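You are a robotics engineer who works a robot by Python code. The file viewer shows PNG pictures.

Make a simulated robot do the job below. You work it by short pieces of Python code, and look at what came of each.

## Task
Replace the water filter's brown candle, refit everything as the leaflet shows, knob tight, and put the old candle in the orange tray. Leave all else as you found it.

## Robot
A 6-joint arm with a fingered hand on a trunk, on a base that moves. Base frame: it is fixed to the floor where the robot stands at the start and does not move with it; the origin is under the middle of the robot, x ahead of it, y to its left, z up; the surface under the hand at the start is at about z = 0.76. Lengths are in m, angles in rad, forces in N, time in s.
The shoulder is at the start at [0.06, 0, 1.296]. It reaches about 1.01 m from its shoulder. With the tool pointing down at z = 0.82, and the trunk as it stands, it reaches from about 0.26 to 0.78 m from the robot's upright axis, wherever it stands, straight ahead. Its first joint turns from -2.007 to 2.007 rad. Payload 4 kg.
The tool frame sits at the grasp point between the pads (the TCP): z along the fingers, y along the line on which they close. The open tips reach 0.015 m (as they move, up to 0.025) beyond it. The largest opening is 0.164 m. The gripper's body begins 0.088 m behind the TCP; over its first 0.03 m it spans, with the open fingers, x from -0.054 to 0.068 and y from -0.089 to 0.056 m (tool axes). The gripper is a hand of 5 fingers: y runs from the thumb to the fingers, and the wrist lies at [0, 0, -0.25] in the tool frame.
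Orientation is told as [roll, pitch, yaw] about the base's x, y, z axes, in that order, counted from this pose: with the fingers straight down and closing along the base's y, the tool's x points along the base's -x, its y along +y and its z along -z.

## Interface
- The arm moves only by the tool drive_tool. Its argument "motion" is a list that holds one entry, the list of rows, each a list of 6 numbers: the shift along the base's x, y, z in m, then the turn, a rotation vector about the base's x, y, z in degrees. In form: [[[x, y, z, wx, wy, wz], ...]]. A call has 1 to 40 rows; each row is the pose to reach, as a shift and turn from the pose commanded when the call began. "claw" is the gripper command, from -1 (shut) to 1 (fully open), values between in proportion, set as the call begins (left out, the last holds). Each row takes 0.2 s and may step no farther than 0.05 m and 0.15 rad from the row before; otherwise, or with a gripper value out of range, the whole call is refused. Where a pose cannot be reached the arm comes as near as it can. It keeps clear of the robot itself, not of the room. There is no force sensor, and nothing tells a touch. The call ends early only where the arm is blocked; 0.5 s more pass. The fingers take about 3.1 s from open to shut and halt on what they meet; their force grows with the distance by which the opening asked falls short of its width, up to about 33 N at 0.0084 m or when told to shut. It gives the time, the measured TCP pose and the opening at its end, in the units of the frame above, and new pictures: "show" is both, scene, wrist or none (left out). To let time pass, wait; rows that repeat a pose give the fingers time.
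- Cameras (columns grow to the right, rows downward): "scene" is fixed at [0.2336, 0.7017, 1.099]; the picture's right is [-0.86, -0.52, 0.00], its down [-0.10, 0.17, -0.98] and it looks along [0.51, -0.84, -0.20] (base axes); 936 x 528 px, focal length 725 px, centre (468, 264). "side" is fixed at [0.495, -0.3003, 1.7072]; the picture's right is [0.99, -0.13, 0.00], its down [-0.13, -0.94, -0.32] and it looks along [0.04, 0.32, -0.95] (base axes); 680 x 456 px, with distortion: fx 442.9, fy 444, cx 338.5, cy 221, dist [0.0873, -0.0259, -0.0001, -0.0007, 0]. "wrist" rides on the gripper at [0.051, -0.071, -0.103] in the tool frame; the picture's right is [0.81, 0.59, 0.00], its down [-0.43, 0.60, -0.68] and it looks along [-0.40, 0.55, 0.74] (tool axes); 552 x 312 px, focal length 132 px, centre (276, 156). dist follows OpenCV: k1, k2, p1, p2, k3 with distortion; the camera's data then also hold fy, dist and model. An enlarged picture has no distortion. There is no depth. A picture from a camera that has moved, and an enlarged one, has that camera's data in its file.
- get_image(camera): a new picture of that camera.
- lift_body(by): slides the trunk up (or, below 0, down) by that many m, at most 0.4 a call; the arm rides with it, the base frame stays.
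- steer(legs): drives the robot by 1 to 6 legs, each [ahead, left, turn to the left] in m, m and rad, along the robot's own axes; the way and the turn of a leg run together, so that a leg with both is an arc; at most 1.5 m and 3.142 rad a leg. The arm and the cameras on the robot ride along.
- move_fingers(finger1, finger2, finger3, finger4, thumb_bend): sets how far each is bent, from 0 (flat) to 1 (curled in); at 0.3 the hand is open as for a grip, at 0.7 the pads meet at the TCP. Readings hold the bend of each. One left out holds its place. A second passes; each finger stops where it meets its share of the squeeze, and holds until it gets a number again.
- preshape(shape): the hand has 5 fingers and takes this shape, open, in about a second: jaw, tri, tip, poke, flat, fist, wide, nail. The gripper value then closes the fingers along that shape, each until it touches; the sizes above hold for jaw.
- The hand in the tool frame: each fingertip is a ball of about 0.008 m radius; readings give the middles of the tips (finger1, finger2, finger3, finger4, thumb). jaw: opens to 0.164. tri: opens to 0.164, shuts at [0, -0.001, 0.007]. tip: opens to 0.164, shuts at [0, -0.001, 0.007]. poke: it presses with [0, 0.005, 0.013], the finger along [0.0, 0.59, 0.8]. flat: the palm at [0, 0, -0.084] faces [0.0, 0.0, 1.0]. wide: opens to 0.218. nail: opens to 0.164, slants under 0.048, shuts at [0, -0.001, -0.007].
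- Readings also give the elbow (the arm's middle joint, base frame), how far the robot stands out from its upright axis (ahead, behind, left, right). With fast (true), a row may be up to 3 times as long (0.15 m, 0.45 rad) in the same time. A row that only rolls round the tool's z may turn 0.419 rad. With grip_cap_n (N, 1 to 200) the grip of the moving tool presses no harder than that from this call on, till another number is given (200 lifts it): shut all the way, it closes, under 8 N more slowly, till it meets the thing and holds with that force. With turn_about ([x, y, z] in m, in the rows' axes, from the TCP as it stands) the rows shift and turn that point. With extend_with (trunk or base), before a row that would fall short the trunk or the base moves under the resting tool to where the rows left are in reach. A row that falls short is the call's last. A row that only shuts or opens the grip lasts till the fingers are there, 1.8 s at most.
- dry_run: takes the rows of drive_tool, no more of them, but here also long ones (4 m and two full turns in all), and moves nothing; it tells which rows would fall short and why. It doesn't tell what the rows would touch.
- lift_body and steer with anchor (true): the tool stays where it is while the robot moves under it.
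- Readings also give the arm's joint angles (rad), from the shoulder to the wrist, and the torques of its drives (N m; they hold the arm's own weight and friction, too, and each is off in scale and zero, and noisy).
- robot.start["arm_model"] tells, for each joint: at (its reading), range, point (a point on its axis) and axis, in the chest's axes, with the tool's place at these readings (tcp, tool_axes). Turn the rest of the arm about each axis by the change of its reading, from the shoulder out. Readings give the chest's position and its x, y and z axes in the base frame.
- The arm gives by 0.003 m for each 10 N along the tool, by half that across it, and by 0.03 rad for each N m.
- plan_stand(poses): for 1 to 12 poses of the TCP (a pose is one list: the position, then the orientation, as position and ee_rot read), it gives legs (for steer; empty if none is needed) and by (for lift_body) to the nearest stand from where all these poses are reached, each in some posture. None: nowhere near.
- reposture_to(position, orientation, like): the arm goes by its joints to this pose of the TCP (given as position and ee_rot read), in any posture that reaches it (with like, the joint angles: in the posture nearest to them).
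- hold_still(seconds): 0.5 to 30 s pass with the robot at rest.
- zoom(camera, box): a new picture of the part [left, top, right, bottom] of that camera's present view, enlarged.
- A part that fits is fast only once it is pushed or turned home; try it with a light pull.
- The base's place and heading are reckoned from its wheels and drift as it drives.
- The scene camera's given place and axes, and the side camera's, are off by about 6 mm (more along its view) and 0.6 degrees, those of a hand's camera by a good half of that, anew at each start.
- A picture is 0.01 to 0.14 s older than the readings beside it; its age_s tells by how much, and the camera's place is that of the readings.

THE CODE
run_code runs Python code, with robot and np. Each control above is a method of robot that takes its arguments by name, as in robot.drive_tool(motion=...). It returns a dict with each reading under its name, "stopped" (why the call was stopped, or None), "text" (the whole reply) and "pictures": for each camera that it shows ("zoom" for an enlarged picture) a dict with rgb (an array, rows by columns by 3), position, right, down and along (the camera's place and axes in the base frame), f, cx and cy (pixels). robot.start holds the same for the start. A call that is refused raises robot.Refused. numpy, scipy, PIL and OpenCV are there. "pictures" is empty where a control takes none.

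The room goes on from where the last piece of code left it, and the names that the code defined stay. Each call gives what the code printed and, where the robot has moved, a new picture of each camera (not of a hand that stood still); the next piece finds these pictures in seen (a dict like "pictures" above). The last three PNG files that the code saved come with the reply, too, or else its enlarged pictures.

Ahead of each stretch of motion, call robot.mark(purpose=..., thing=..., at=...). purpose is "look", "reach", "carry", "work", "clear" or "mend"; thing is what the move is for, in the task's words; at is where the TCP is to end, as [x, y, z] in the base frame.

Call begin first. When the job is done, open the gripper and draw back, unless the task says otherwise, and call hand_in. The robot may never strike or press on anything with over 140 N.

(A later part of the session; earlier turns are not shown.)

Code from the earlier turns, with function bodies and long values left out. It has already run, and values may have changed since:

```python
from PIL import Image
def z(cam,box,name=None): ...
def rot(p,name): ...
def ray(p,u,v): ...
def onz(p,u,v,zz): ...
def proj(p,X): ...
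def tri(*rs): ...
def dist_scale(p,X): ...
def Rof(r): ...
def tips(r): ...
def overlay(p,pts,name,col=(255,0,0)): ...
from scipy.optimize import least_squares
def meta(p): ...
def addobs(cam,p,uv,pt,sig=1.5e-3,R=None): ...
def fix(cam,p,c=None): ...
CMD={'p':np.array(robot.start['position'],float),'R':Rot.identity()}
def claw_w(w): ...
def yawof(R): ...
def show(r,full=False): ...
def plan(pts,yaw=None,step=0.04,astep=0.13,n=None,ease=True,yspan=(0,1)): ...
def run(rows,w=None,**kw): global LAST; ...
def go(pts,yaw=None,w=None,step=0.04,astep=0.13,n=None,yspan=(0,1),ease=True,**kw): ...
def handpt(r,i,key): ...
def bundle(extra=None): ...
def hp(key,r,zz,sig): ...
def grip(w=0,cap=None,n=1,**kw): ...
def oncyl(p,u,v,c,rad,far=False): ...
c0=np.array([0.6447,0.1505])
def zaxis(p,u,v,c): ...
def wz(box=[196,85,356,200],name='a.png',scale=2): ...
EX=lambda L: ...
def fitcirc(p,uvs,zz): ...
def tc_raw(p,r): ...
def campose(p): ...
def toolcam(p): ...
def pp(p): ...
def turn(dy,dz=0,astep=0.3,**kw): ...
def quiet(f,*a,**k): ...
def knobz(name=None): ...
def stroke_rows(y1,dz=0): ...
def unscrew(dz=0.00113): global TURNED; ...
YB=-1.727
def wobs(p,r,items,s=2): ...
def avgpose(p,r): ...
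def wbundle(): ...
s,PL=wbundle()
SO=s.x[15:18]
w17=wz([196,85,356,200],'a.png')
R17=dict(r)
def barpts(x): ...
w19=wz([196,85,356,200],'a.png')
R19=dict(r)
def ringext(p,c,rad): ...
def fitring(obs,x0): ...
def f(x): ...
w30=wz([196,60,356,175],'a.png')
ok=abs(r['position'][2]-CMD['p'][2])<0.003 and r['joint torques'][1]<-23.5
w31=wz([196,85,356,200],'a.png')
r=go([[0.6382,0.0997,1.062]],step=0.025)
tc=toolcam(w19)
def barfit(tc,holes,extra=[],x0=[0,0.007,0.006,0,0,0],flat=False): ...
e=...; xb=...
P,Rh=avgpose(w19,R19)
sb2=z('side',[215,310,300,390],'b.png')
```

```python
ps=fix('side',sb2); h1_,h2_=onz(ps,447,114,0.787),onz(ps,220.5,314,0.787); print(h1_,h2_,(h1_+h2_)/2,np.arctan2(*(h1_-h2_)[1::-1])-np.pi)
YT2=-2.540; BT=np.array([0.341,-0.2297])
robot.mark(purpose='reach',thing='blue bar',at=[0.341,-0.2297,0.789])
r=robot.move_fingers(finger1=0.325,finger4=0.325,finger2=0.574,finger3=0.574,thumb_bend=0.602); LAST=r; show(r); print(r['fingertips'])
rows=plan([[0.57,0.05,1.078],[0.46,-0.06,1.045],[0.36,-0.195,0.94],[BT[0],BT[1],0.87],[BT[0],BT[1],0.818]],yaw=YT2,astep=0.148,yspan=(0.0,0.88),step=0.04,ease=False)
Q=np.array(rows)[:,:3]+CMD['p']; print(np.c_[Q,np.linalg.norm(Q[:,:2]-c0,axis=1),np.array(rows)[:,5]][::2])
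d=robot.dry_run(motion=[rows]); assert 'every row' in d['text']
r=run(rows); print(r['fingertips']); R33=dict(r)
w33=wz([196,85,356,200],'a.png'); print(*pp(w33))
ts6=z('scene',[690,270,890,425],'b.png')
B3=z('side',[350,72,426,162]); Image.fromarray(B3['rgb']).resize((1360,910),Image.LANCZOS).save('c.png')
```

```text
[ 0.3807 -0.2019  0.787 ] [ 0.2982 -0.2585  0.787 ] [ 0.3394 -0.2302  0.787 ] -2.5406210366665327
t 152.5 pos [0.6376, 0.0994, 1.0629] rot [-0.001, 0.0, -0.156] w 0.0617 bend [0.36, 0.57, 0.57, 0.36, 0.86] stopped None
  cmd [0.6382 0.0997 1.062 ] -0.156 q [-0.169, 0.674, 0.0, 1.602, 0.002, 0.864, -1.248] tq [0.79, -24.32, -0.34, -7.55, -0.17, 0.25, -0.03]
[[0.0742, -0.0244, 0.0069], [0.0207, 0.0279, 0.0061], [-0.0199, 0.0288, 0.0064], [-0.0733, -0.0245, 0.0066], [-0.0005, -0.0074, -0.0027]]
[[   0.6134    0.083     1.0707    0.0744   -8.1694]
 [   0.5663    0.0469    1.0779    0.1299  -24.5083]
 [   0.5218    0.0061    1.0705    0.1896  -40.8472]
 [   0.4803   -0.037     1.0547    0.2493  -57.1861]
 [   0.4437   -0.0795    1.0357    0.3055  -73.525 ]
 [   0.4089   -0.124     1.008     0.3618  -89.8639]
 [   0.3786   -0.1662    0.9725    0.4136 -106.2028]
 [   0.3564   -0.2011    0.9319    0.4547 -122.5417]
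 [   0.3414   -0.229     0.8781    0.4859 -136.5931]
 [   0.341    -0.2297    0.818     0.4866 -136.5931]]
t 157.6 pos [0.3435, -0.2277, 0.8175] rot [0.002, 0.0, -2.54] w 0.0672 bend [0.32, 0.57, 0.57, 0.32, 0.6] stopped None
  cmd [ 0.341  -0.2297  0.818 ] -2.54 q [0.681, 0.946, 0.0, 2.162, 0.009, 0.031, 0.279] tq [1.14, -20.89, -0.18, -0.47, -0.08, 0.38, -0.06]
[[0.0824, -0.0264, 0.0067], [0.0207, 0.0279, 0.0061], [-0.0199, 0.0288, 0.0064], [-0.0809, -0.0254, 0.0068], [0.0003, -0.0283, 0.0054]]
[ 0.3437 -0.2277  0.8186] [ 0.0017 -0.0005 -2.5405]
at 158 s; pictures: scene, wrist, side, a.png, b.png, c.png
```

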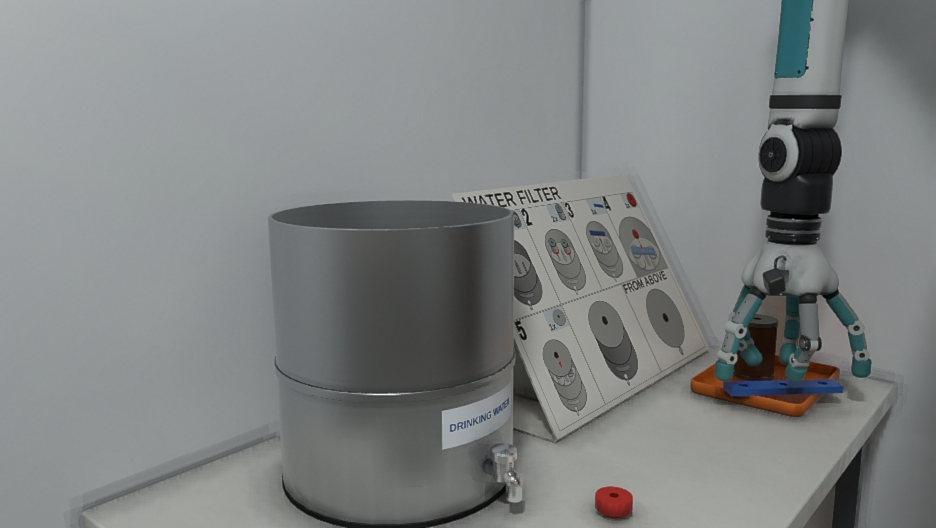

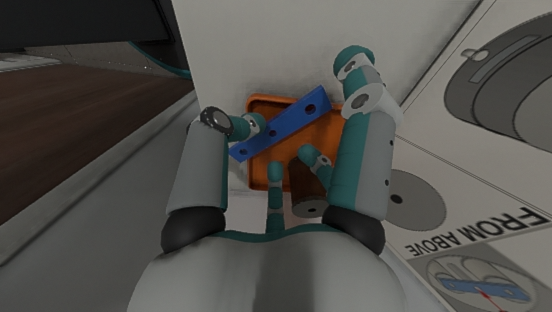

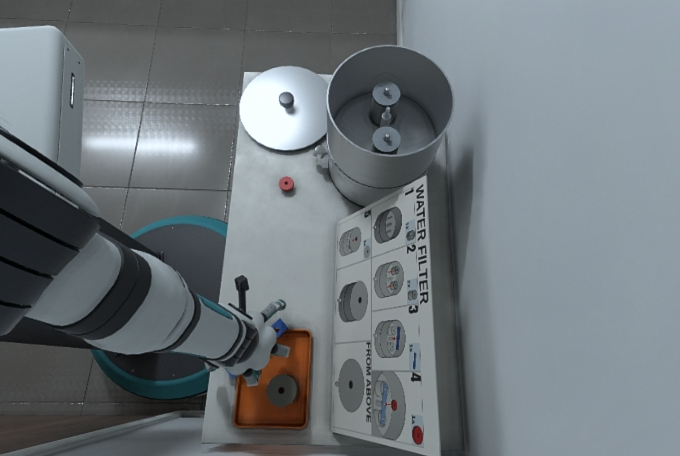

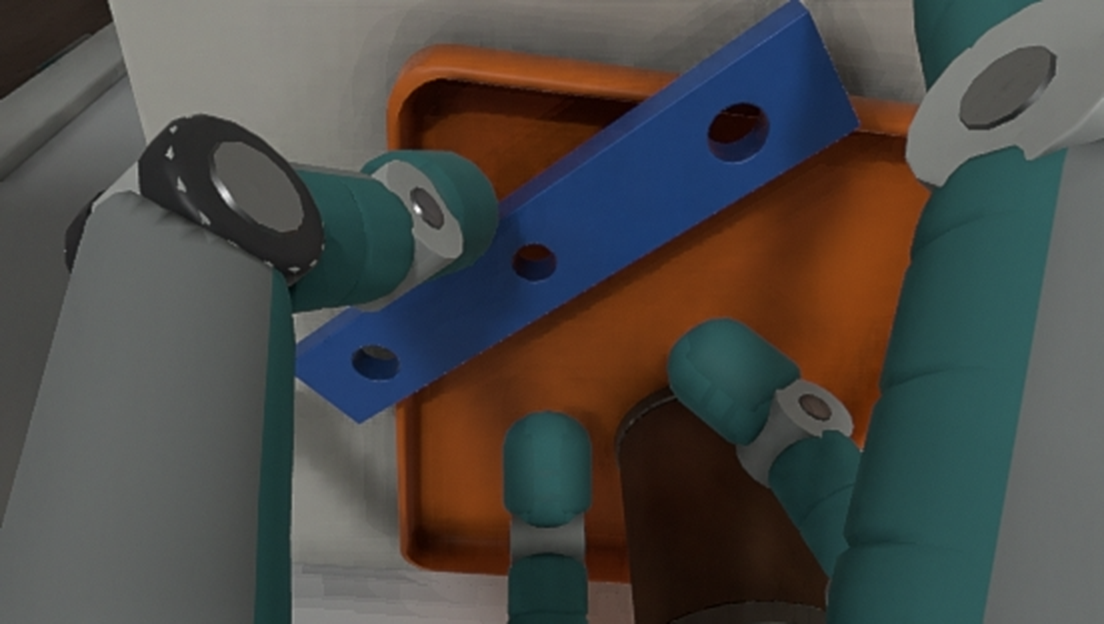

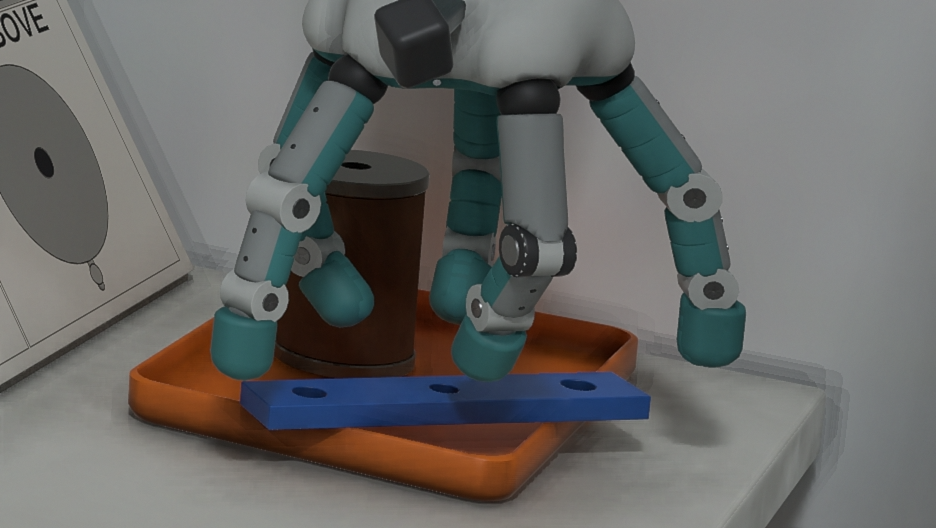

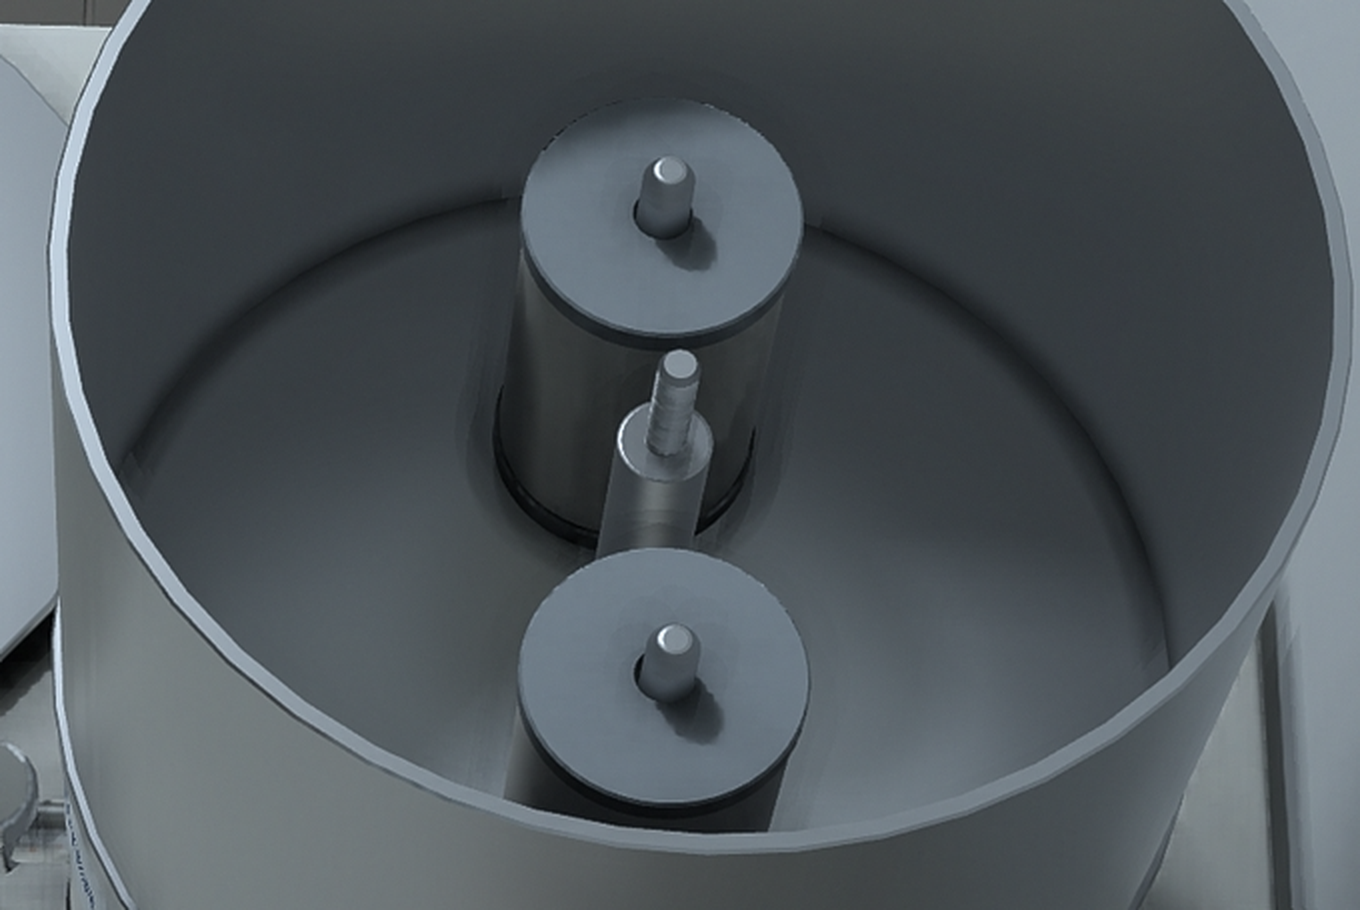

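```python
xb,e=barfit(toolcam(w33),[(738.5,132),(534.5,262),(375,362.5)],[((0.0695,0.013,0),(858,124)),((-0.0695,0.013,0),(359,423)),((-0.0695,-0.013,0),(294,376))],x0=[0,0,0.03,0,0,0],flat=True); print(xb,e)
P,Rh=avgpose(w33,R33); print('bar top centre',P+Rh@xb[:3],P, 'shift',Rh@xb[:3])
```

```text
[-0.0031  0.0001  0.0311  0.0005 -0.0001 -0.0162] [-0.9 -0.3  0.4  0.5  1.9  1.3  0.   0.2  2.3  1.6 -3.4 -3.3  0.2 -0. ]
bar top centre [ 0.3411 -0.2296  0.787 ] [ 0.3436 -0.2277  0.8181] shift [-0.0025 -0.0019 -0.0311]
at 158 s; pictures: none, as the robot has not moved
```

```python
r=go([[0.3388,-0.2314,0.7897]],step=0.009,grip_cap_n=15); R34=dict(r)
w34=wz([196,85,356,200],'a.png'); print(*pp(w34))
ts7=z('scene',[700,340,890,425],'b.png')
```

```text
t 159.3 pos [0.3372, -0.2299, 0.7907] rot [0.002, 0.0, -2.54] w 0.0672 bend [0.32, 0.57, 0.57, 0.32, 0.6] stopped None
  cmd [ 0.3388 -0.2314  0.7897] -2.54 q [0.693, 1.026, 0.0, 2.119, 0.005, -0.005, 0.272] tq [1.09, -21.56, -0.21, -0.24, -0.22, 0.19, 0.0]
[ 0.3392 -0.2301  0.7904] [ 0.0003 -0.0005 -2.5402]
at 159 s; pictures: scene, wrist, side, a.png, b.png
```

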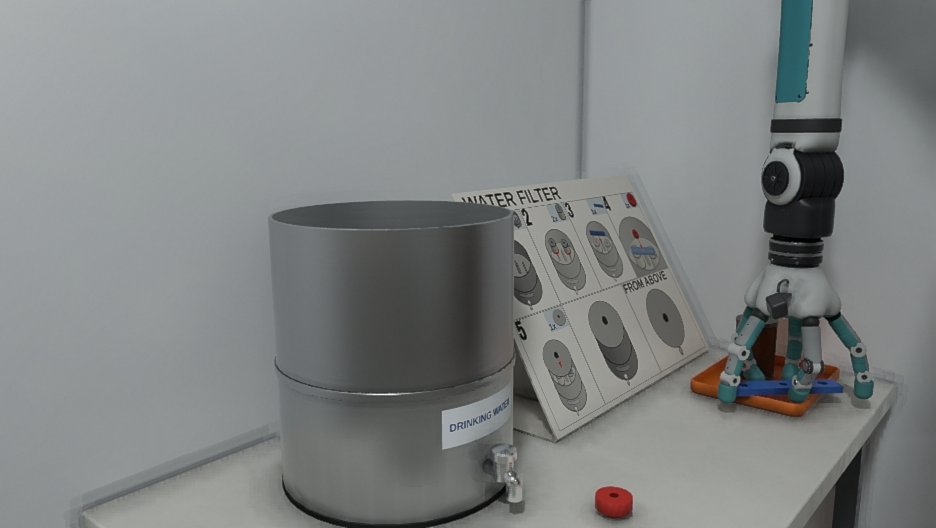

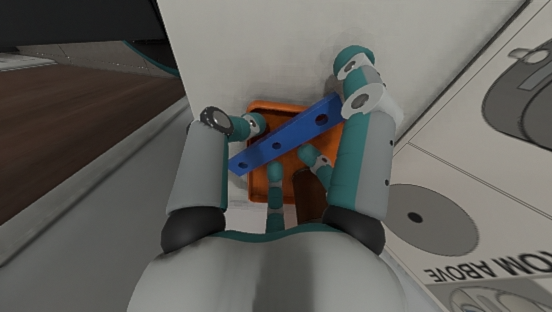

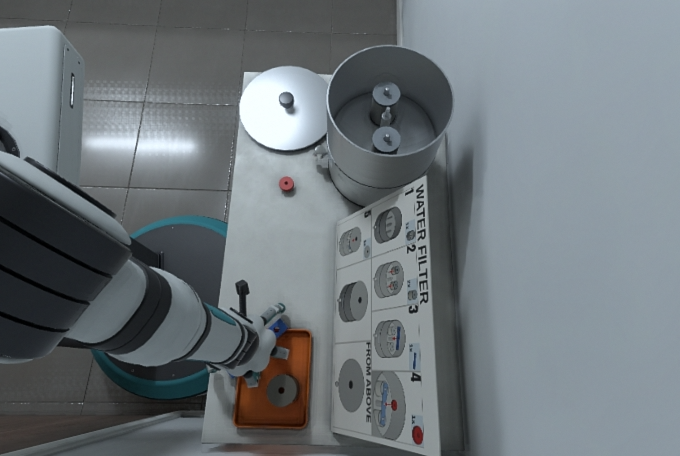

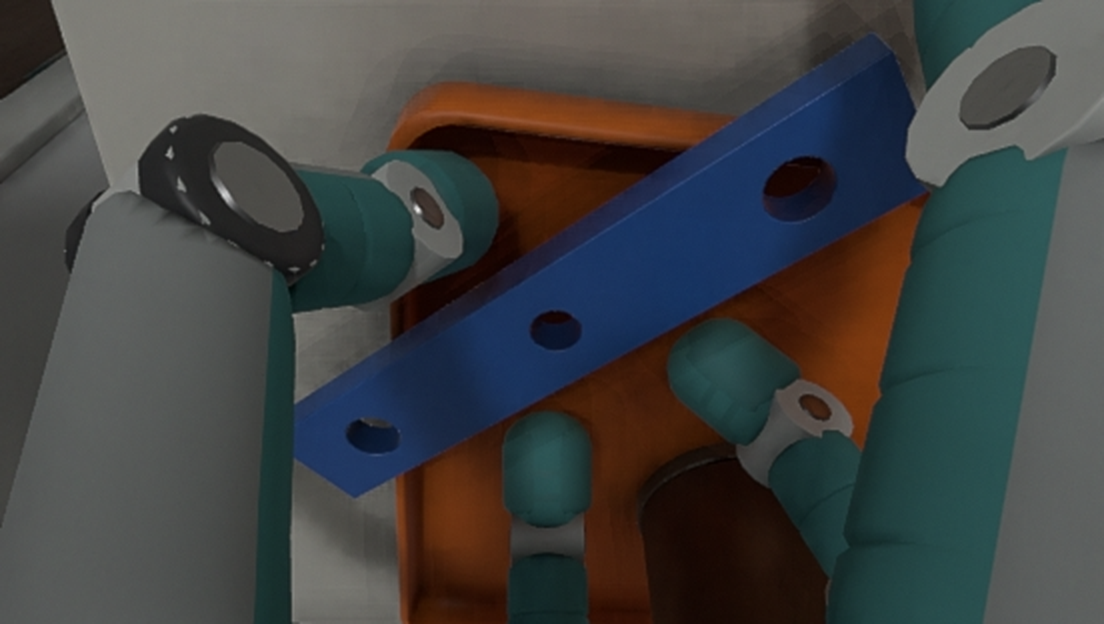

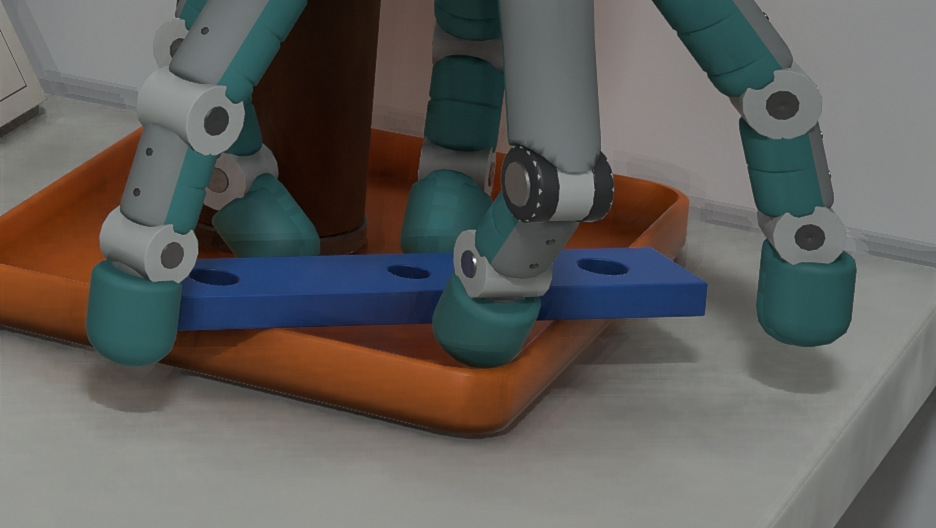

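```python
xb,e=barfit(toolcam(w34),[(800,189),(555.5,330),(373,435)],[((0.0695,-0.013,0.008),(873,33)),((0.0695,-0.013,0),(891,51)),((-0.0695,0.013,0),(356,497))],x0=[0,0,0.003,0,0,0],flat=True); print(xb,e)
assert 0.001<xb[2]<0.0045 and abs(xb[1])<0.0025
r=robot.move_fingers(finger2=0.636,finger3=0.636,thumb_bend=0.657); LAST=r; show(r); print(r['fingertips']); R35=dict(r)
w35=wz([196,85,356,200],'a.png'); print(*pp(w35))
ts8=z('scene',[700,340,890,425],'b.png')
```

```text
[0.0019 0.0008 0.004  0.0001 0.0004 0.0007] [-0.   0.3  0.4 -0.2  0.2 -0.1 -0.2  0.1 -0.  -0.2 -0.4  0.2  0.   0.1]
t 160.6 pos [0.3374, -0.2301, 0.7909] rot [0.002, 0.0, -2.54] w 0.0673 bend [0.32, 0.63, 0.63, 0.32, 0.65] stopped None
  cmd [ 0.3388 -0.2314  0.7897] -2.54 q [0.693, 1.025, 0.0, 2.119, 0.005, -0.005, 0.272] tq [1.04, -20.94, -0.32, -0.09, -0.19, 0.41, 0.03]
[[0.0824, -0.0264, 0.0067], [0.0131, 0.0194, 0.0069], [-0.0139, 0.0176, 0.0074], [-0.0809, -0.0254, 0.0068], [-0.0001, -0.0197, 0.0085]]
[ 0.3394 -0.2303  0.7906] [ 0.0005 -0.0004 -2.5403]
at 161 s; pictures: scene, wrist, side, a.png, b.png
```

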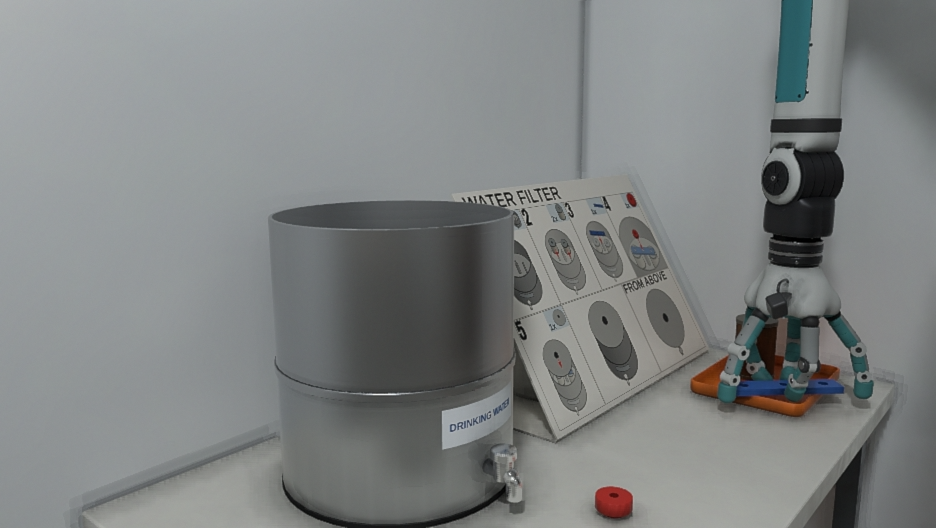

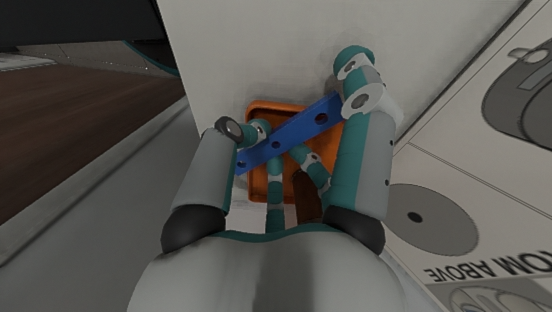

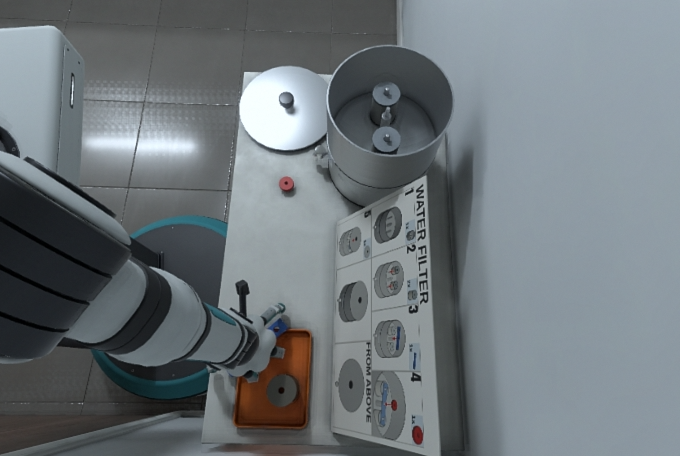

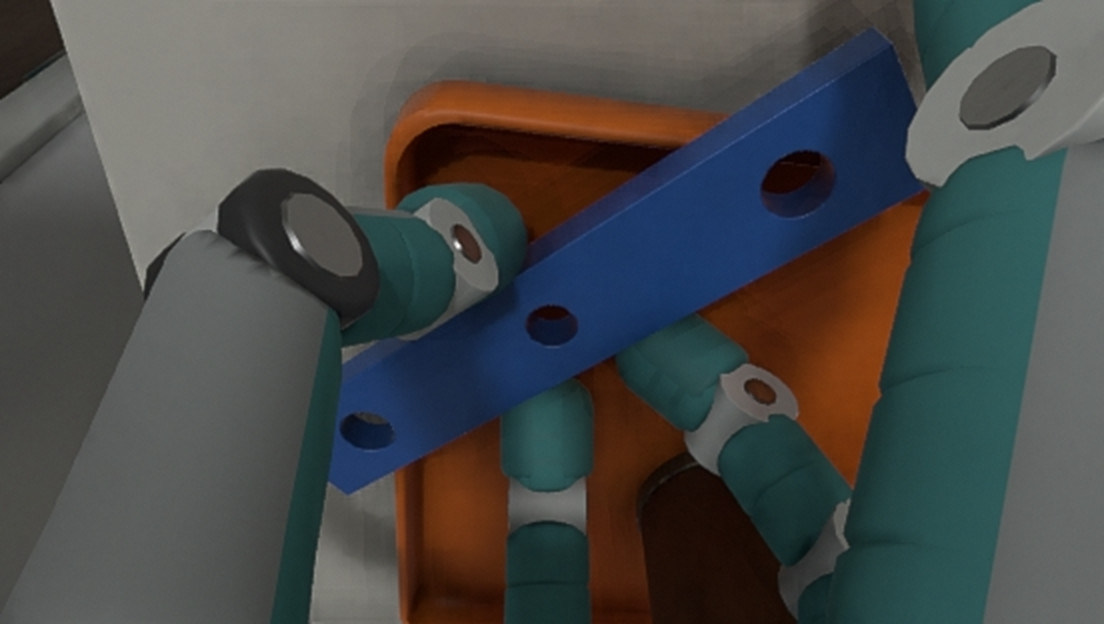

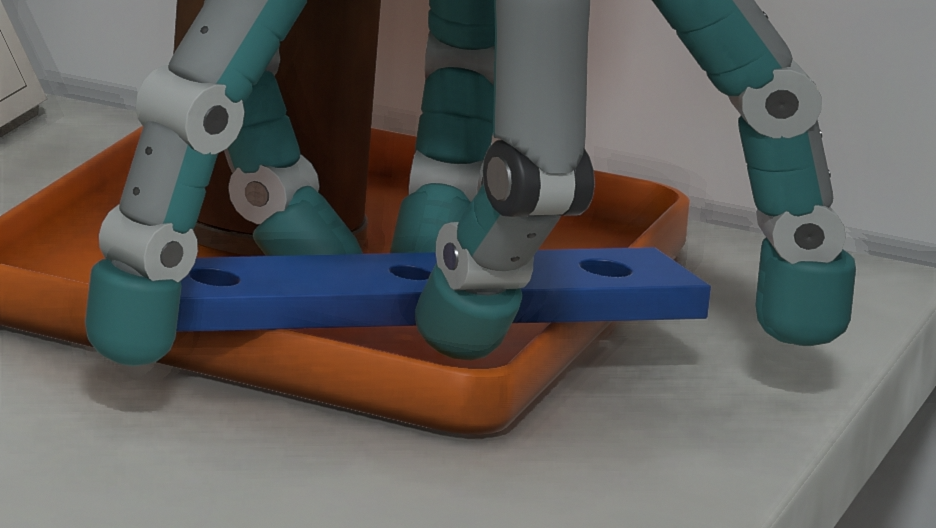

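```python
robot.mark(purpose='carry',thing='blue bar',at=[0.6465,0.1495,0.978])
r=run([[0,0,dz,0,0,0] for dz in [0.004,0.012,0.025]]); print(r['fingertips'])
w36=wz([196,85,356,200],'a.png')
xb,e=barfit(toolcam(w35),[(798.5,183.5),(551.5,325),(367,430)],[((0.0695,-0.013,0.008),(873,28)),((0.0695,-0.013,0),(891,45)),((-0.0695,0.013,0),(348,493))],x0=[0,0,0.003,0,0,0]); print(xb,e)
```

```text
t 161.6 pos [0.3386, -0.2311, 0.8163] rot [0.002, 0.0, -2.54] w 0.0673 bend [0.32, 0.63, 0.64, 0.32, 0.65] stopped None
  cmd [ 0.3388 -0.2314  0.8147] -2.54 q [0.693, 0.949, 0.0, 2.164, 0.005, 0.024, 0.271] tq [0.85, -20.19, -0.34, -1.23, -0.19, 0.34, 0.01]
[[0.0824, -0.0264, 0.0067], [0.0123, 0.0177, 0.0077], [-0.0118, 0.0187, 0.0063], [-0.0809, -0.0254, 0.0068], [-0.0001, -0.0197, 0.0085]]
[ 0.002  -0.0007  0.0039  0.0036 -0.001   0.0115] [-0.1  0.6  0.3 -0.2 -0.1 -0.1 -0.2 -0.3  0.1 -0.1 -0.   0. ]
at 162 s; pictures: scene, wrist, side, a.png
```

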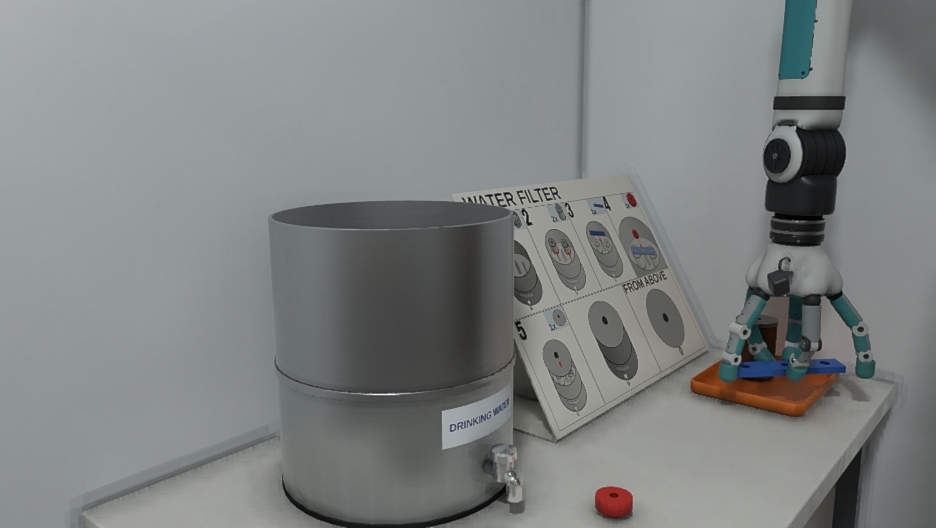

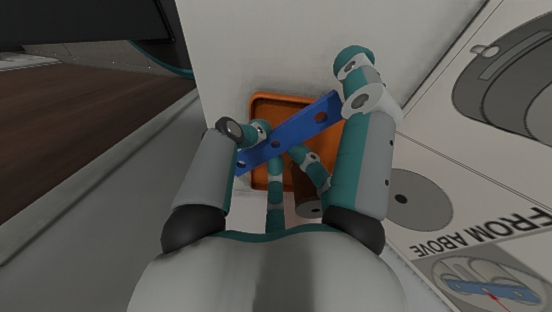

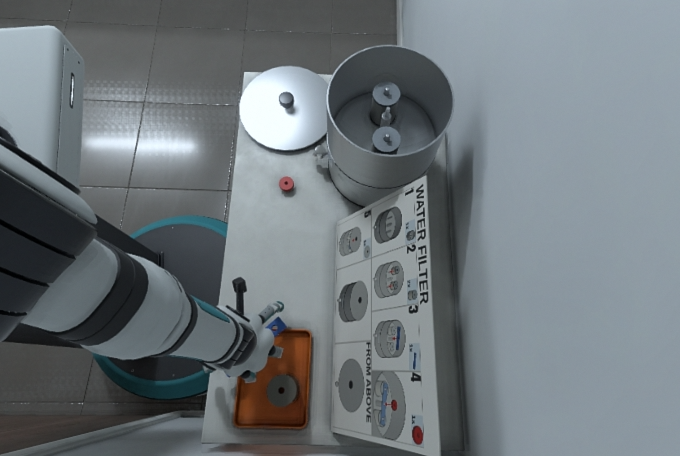

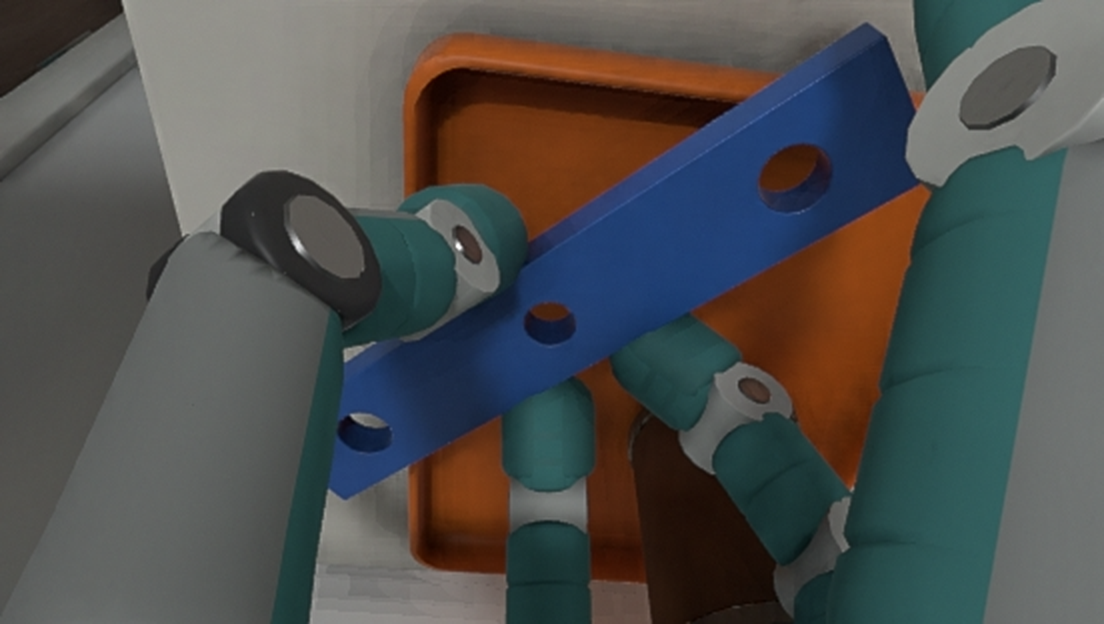

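```python
rows=plan([[0.341,-0.228,0.88],[0.39,-0.16,0.99],[0.49,-0.02,1.075],[0.60,0.105,1.09],[0.645,0.1455,1.06],[0.647,0.1476,1.013]],yaw=YB,astep=0.08,yspan=(0.15,0.8),step=0.04)
Q=np.array(rows)[:,:3]+CMD['p']; print(np.c_[Q,np.linalg.norm(Q[:,:2]-c0,axis=1),np.array(rows)[:,5]])
d=robot.dry_run(motion=[rows]); assert 'every row' in d['text']
r=run(rows); print(r['fingertips']); R37=dict(r)
w37=wz([196,85,356,200],'a.png'); print(*pp(w37))
sd6=z('side',[350,72,426,162]); Image.fromarray(sd6['rgb']).resize((1360,910),Image.LANCZOS).save('b.png')
```

```text
[[ 0.339  -0.2311  0.8344  0.4889  0.    ]
 [ 0.3398 -0.2299  0.8569  0.4875  0.    ]
 [ 0.341  -0.2279  0.8808  0.4852  0.    ]
 [ 0.3455 -0.2216  0.9059  0.4774  0.    ]
 [ 0.3553 -0.208   0.9323  0.4607  2.4485]
 [ 0.3692 -0.1889  0.9586  0.4372  5.8876]
 [ 0.3847 -0.1673  0.9826  0.4106  9.5085]
 [ 0.4002 -0.1456  1.0035  0.384  13.2748]
 [ 0.4175 -0.1205  1.0242  0.3536 17.15  ]
 [ 0.4368 -0.0927  1.0435  0.32   21.098 ]
 [ 0.4574 -0.0635  1.0597  0.2844 25.0823]
 [ 0.4788 -0.0344  1.0713  0.2484 29.0666]
 [ 0.5008 -0.0064  1.0776  0.2129 33.0146]
 [ 0.5241  0.0218  1.0824  0.1764 36.8899]
 [ 0.5479  0.0494  1.0862  0.1399 40.6561]
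 [ 0.5712  0.0752  1.0888  0.1052 44.277 ]
 [ 0.5933  0.0983  1.0899  0.0733 46.5815]
 [ 0.616   0.12    1.0862  0.0419 46.5815]
 [ 0.638   0.1393  1.0721  0.013  46.5815]
 [ 0.6454  0.146   1.0558  0.0046 46.5815]
 [ 0.6466  0.1472  1.0349  0.0038 46.5815]
 [ 0.647   0.1476  1.013   0.0037 46.5815]]
t 167.1 pos [0.6471, 0.1496, 1.013] rot [0.003, -0.002, -1.727] w 0.0673 bend [0.32, 0.63, 0.64, 0.32, 0.65] stopped None
  cmd [0.647  0.1476 1.013 ] -1.727 q [-0.248, 0.803, 0.0, 1.524, 0.0, 0.81, 0.405] tq [0.56, -26.37, -0.17, -7.22, -0.09, 0.18, -0.03]
[[0.0824, -0.0264, 0.0067], [0.0117, 0.0178, 0.007], [-0.0118, 0.0187, 0.0063], [-0.0809, -0.0254, 0.0068], [-0.0001, -0.0197, 0.0085]]
[0.6477 0.1479 1.0118] [ 0.0022  0.0013 -1.7287]
at 167 s; pictures: scene, wrist, side, a.png, b.png
```

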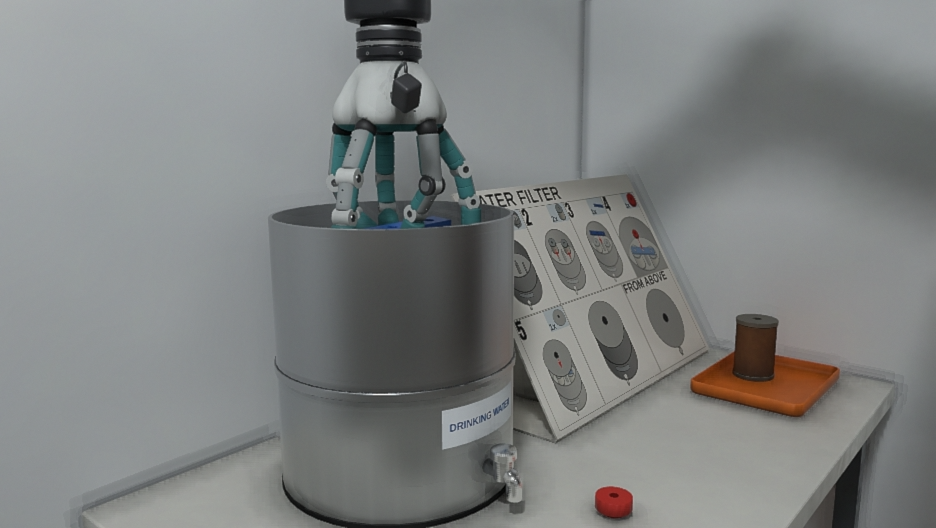

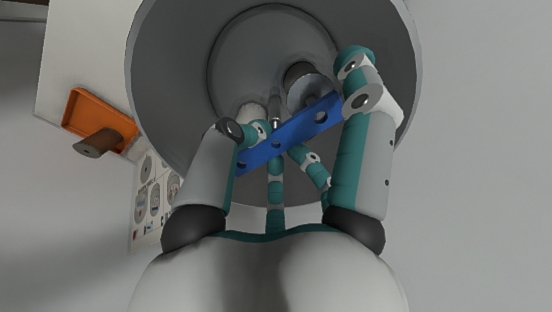

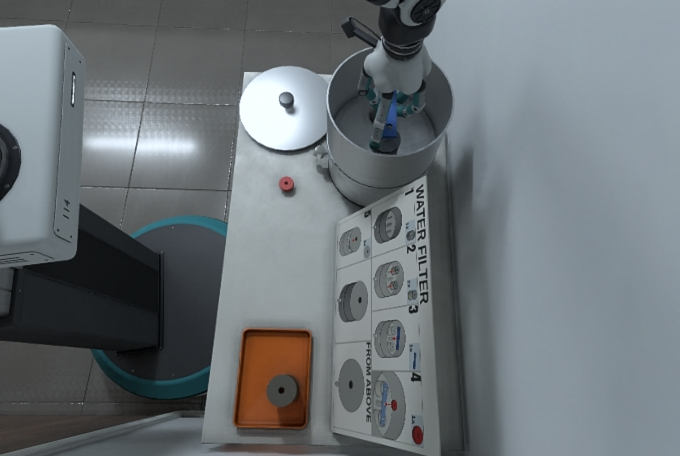

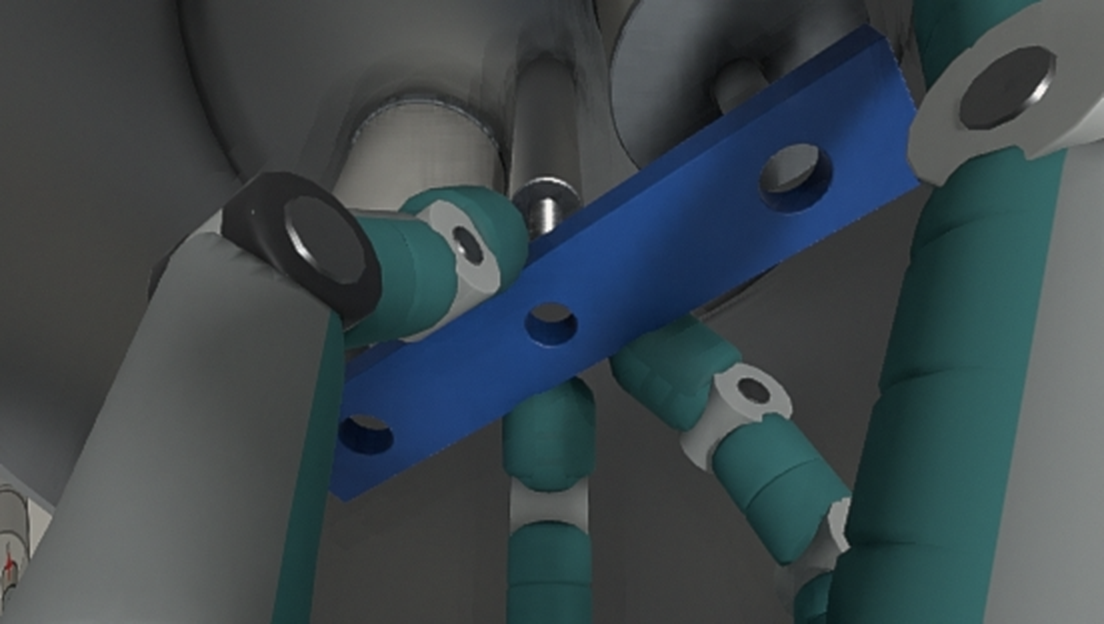

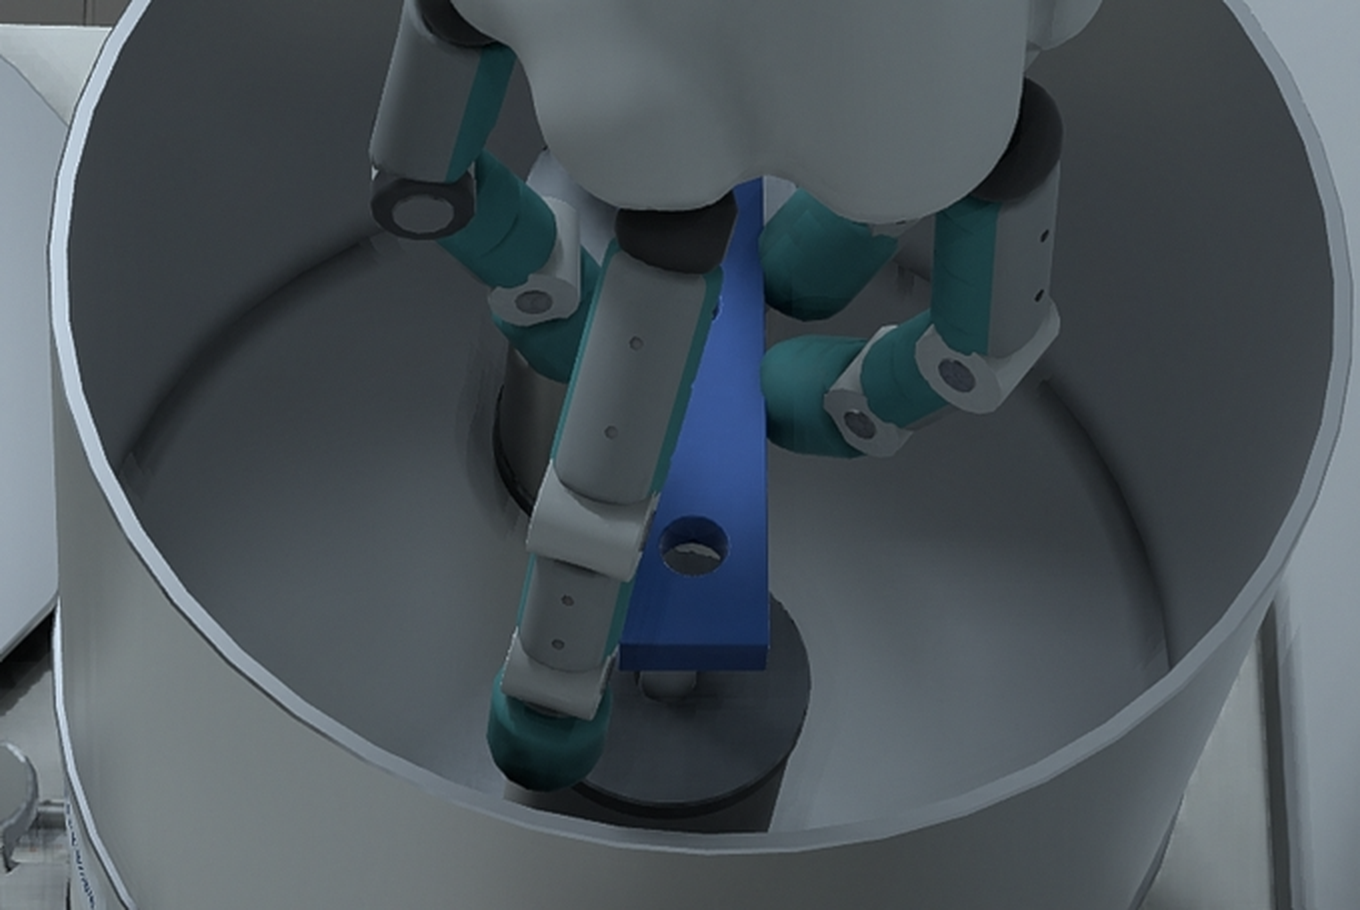

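```python
tc=toolcam(w37)
xb,e=barfit(tc,[(796,177.5),(551,324),(366,434.5)],[((0.0695,-0.013,0.008),(867,24)),((0.0695,-0.013,0),(885,38)),((-0.0695,0.013,0),(345,502))],x0=[0,0,0.003,0,0,0]); print(xb,e)
P,Rh=avgpose(w37,R37); g=barpts(xb)
for q,n in [((0.05,0,0.008),'pinF'),((0,0,0.008),'stud'),((-0.05,0,0.008),'pinB')]: print(n,P+Rh@g(q),PL[n],P+Rh@g(q)-PL[n])
zz=(P+Rh@g((-0.05,0,0)))[2]; ps=fix('side',sd6); print('side near hole',onz(ps,694/2,545/2,zz)-SO, 'right edge',onz(ps,769/2,644/2,zz)-SO,onz(ps,763/2,180/2,zz-0.002)-SO)
# post shoulder in the tool frame
zsh=P[2]-0.9665
def f(x):
    m=ringext(tc,[x[0],x[1],zsh],0.009); return np.array([m[0]-511/2,m[1]-581/2,m[2]-177/2])
s=least_squares(f,[0,0],x_scale=1e-3); print('post in tool',s.x,s.fun,'predicted',Rh.T@(np.r_[PL['stud'][:2],0.9665]-P))
zsh=avgpose(w17,R17)[0][2]-0.9665; tc_=tc; tc=toolcam(w17)
def f(x):
    m=ringext(tc,[x[0],x[1],zsh],0.009); return np.array([m[0]-517/2,m[1]-577/2,m[2]-98/2])
s=least_squares(f,[0,0],x_scale=1e-3); print('check post',s.x,s.fun,'stud there',onz(tc,546.5/2,170/2,zsh-0.0248))
```

```text
[ 0.0021 -0.0009  0.0038 -0.039  -0.0333  0.0114] [ 0.1  0.8  0.6 -0.1 -0.5  0.  -0.4 -0.2  0.  -0.3  0.1 -0.1]
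pinF [0.6555 0.2    0.9989] [0.6537 0.1999 0.9791] [0.0018 0.0001 0.0198]
stud [0.6471 0.1507 1.0006] [0.646  0.1504 0.9913] [0.0011 0.0003 0.0093]
pinB [0.6387 0.1015 1.0023] [0.6382 0.101  0.9791] [0.0005 0.0004 0.0232]
side near hole [0.6383 0.1017 1.0106] right edge [0.648  0.0807 1.0106] [0.6636 0.1753 1.0086]
post in tool [ 0.0013 -0.0019] [-1.647   1.6492  0.1235] predicted [ 0.0014 -0.0018  0.0459]
check post [ 0.0003 -0.0001] [-0.4973  0.4978  0.0281] stud there [-0.0001  0.0003  0.0732]
at 167 s; pictures: none, as the robot has not moved
```

```python
r=go([[0.6462,0.1472,1.005],[0.6462,0.1472,0.995]],yaw=YB+0.011,step=0.005,yspan=(0,0.5))
w38=wz([196,85,356,200],'a.png'); print(*pp(w38)); R38=dict(r)
```

```text
t 169.2 pos [0.6452, 0.1482, 0.9959] rot [0.003, 0.001, -1.72] w 0.0673 bend [0.32, 0.63, 0.64, 0.32, 0.65] stopped None
  cmd [0.6462 0.1472 0.995 ] -1.716 q [-0.248, 0.831, 0.0, 1.525, 0.0, 0.782, 0.396] tq [1.27, -26.01, -0.44, -6.94, -0.11, 0.25, -0.04]
[0.6466 0.1478 0.9954] [ 0.0025 -0.0009 -1.7195]
at 169 s; pictures: scene, wrist, side, a.png
```

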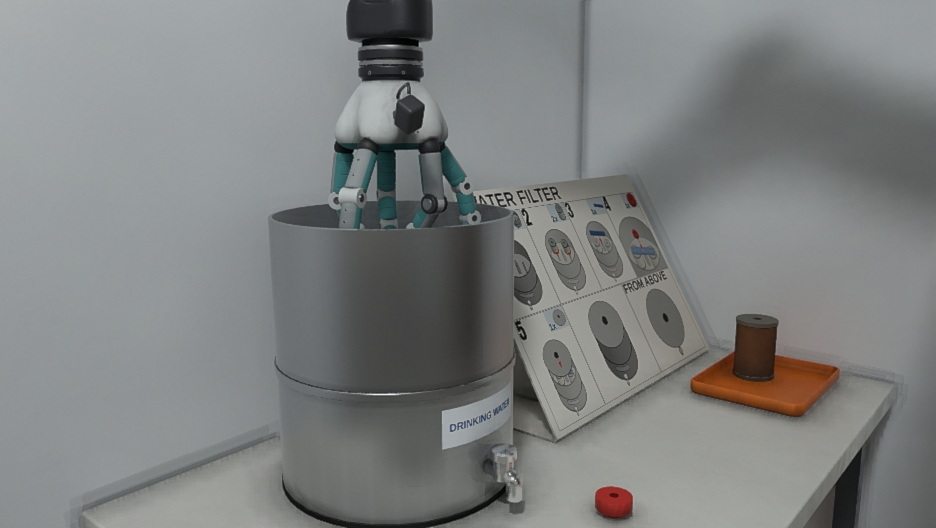

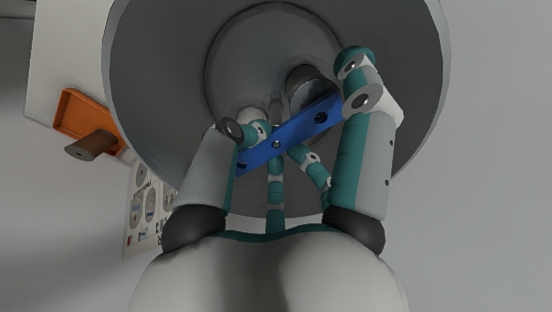

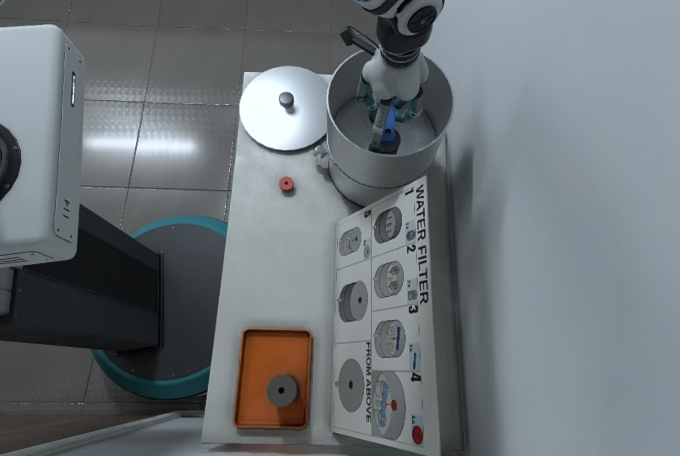

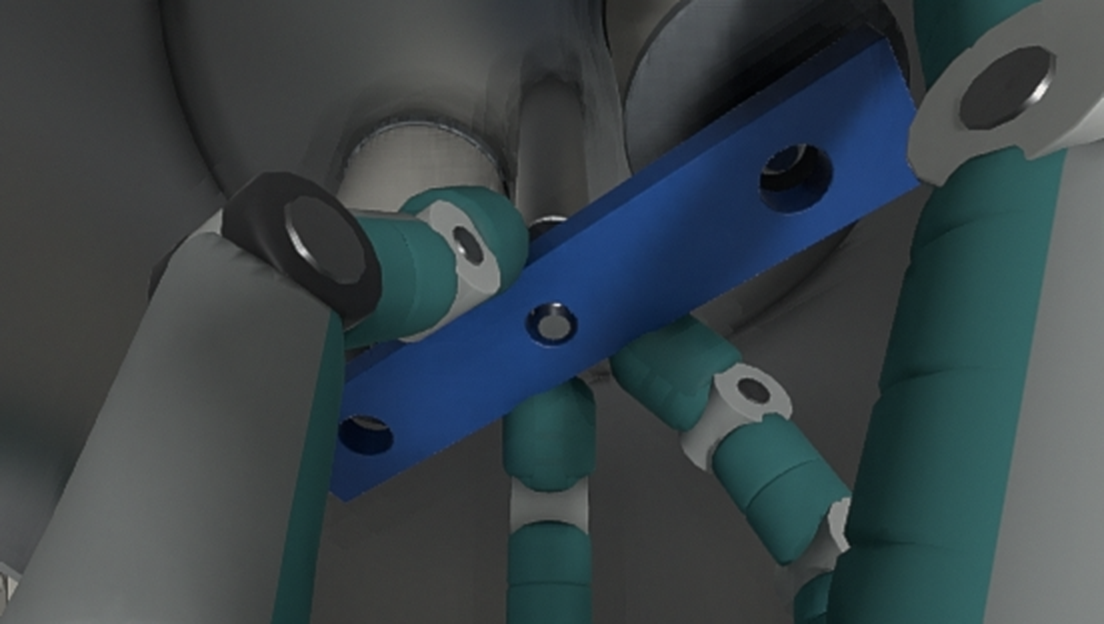

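```python
r=run([[0.0002,0.0001,dz,0,0,0] for dz in [-0.003,-0.007,-0.011,-0.0145,-0.017]]); print(r['fingertips'])
w39=wz([196,85,356,200],'a.png'); print(*pp(w39))
sd7=z('side',[350,72,426,162]); Image.fromarray(sd7['rgb']).resize((1360,910),Image.LANCZOS).save('b.png')
```

```text
t 170.6 pos [0.6457, 0.1477, 0.9793] rot [0.003, 0.001, -1.722] w 0.0674 bend [0.32, 0.63, 0.64, 0.32, 0.65] stopped None
  cmd [0.6464 0.1473 0.978 ] -1.716 q [-0.246, 0.86, 0.0, 1.518, 0.0, 0.759, 0.396] tq [0.58, -26.41, -0.5, -6.51, -0.05, 0.39, -0.02]
[[0.0824, -0.0264, 0.0067], [0.0117, 0.0178, 0.007], [-0.0118, 0.0187, 0.0063], [-0.0809, -0.0254, 0.0068], [-0.0002, -0.0191, 0.0071]]
[0.6461 0.1487 0.979 ] [ 0.0008  0.0003 -1.7195]
at 171 s; pictures: scene, wrist, side, a.png, b.png
```

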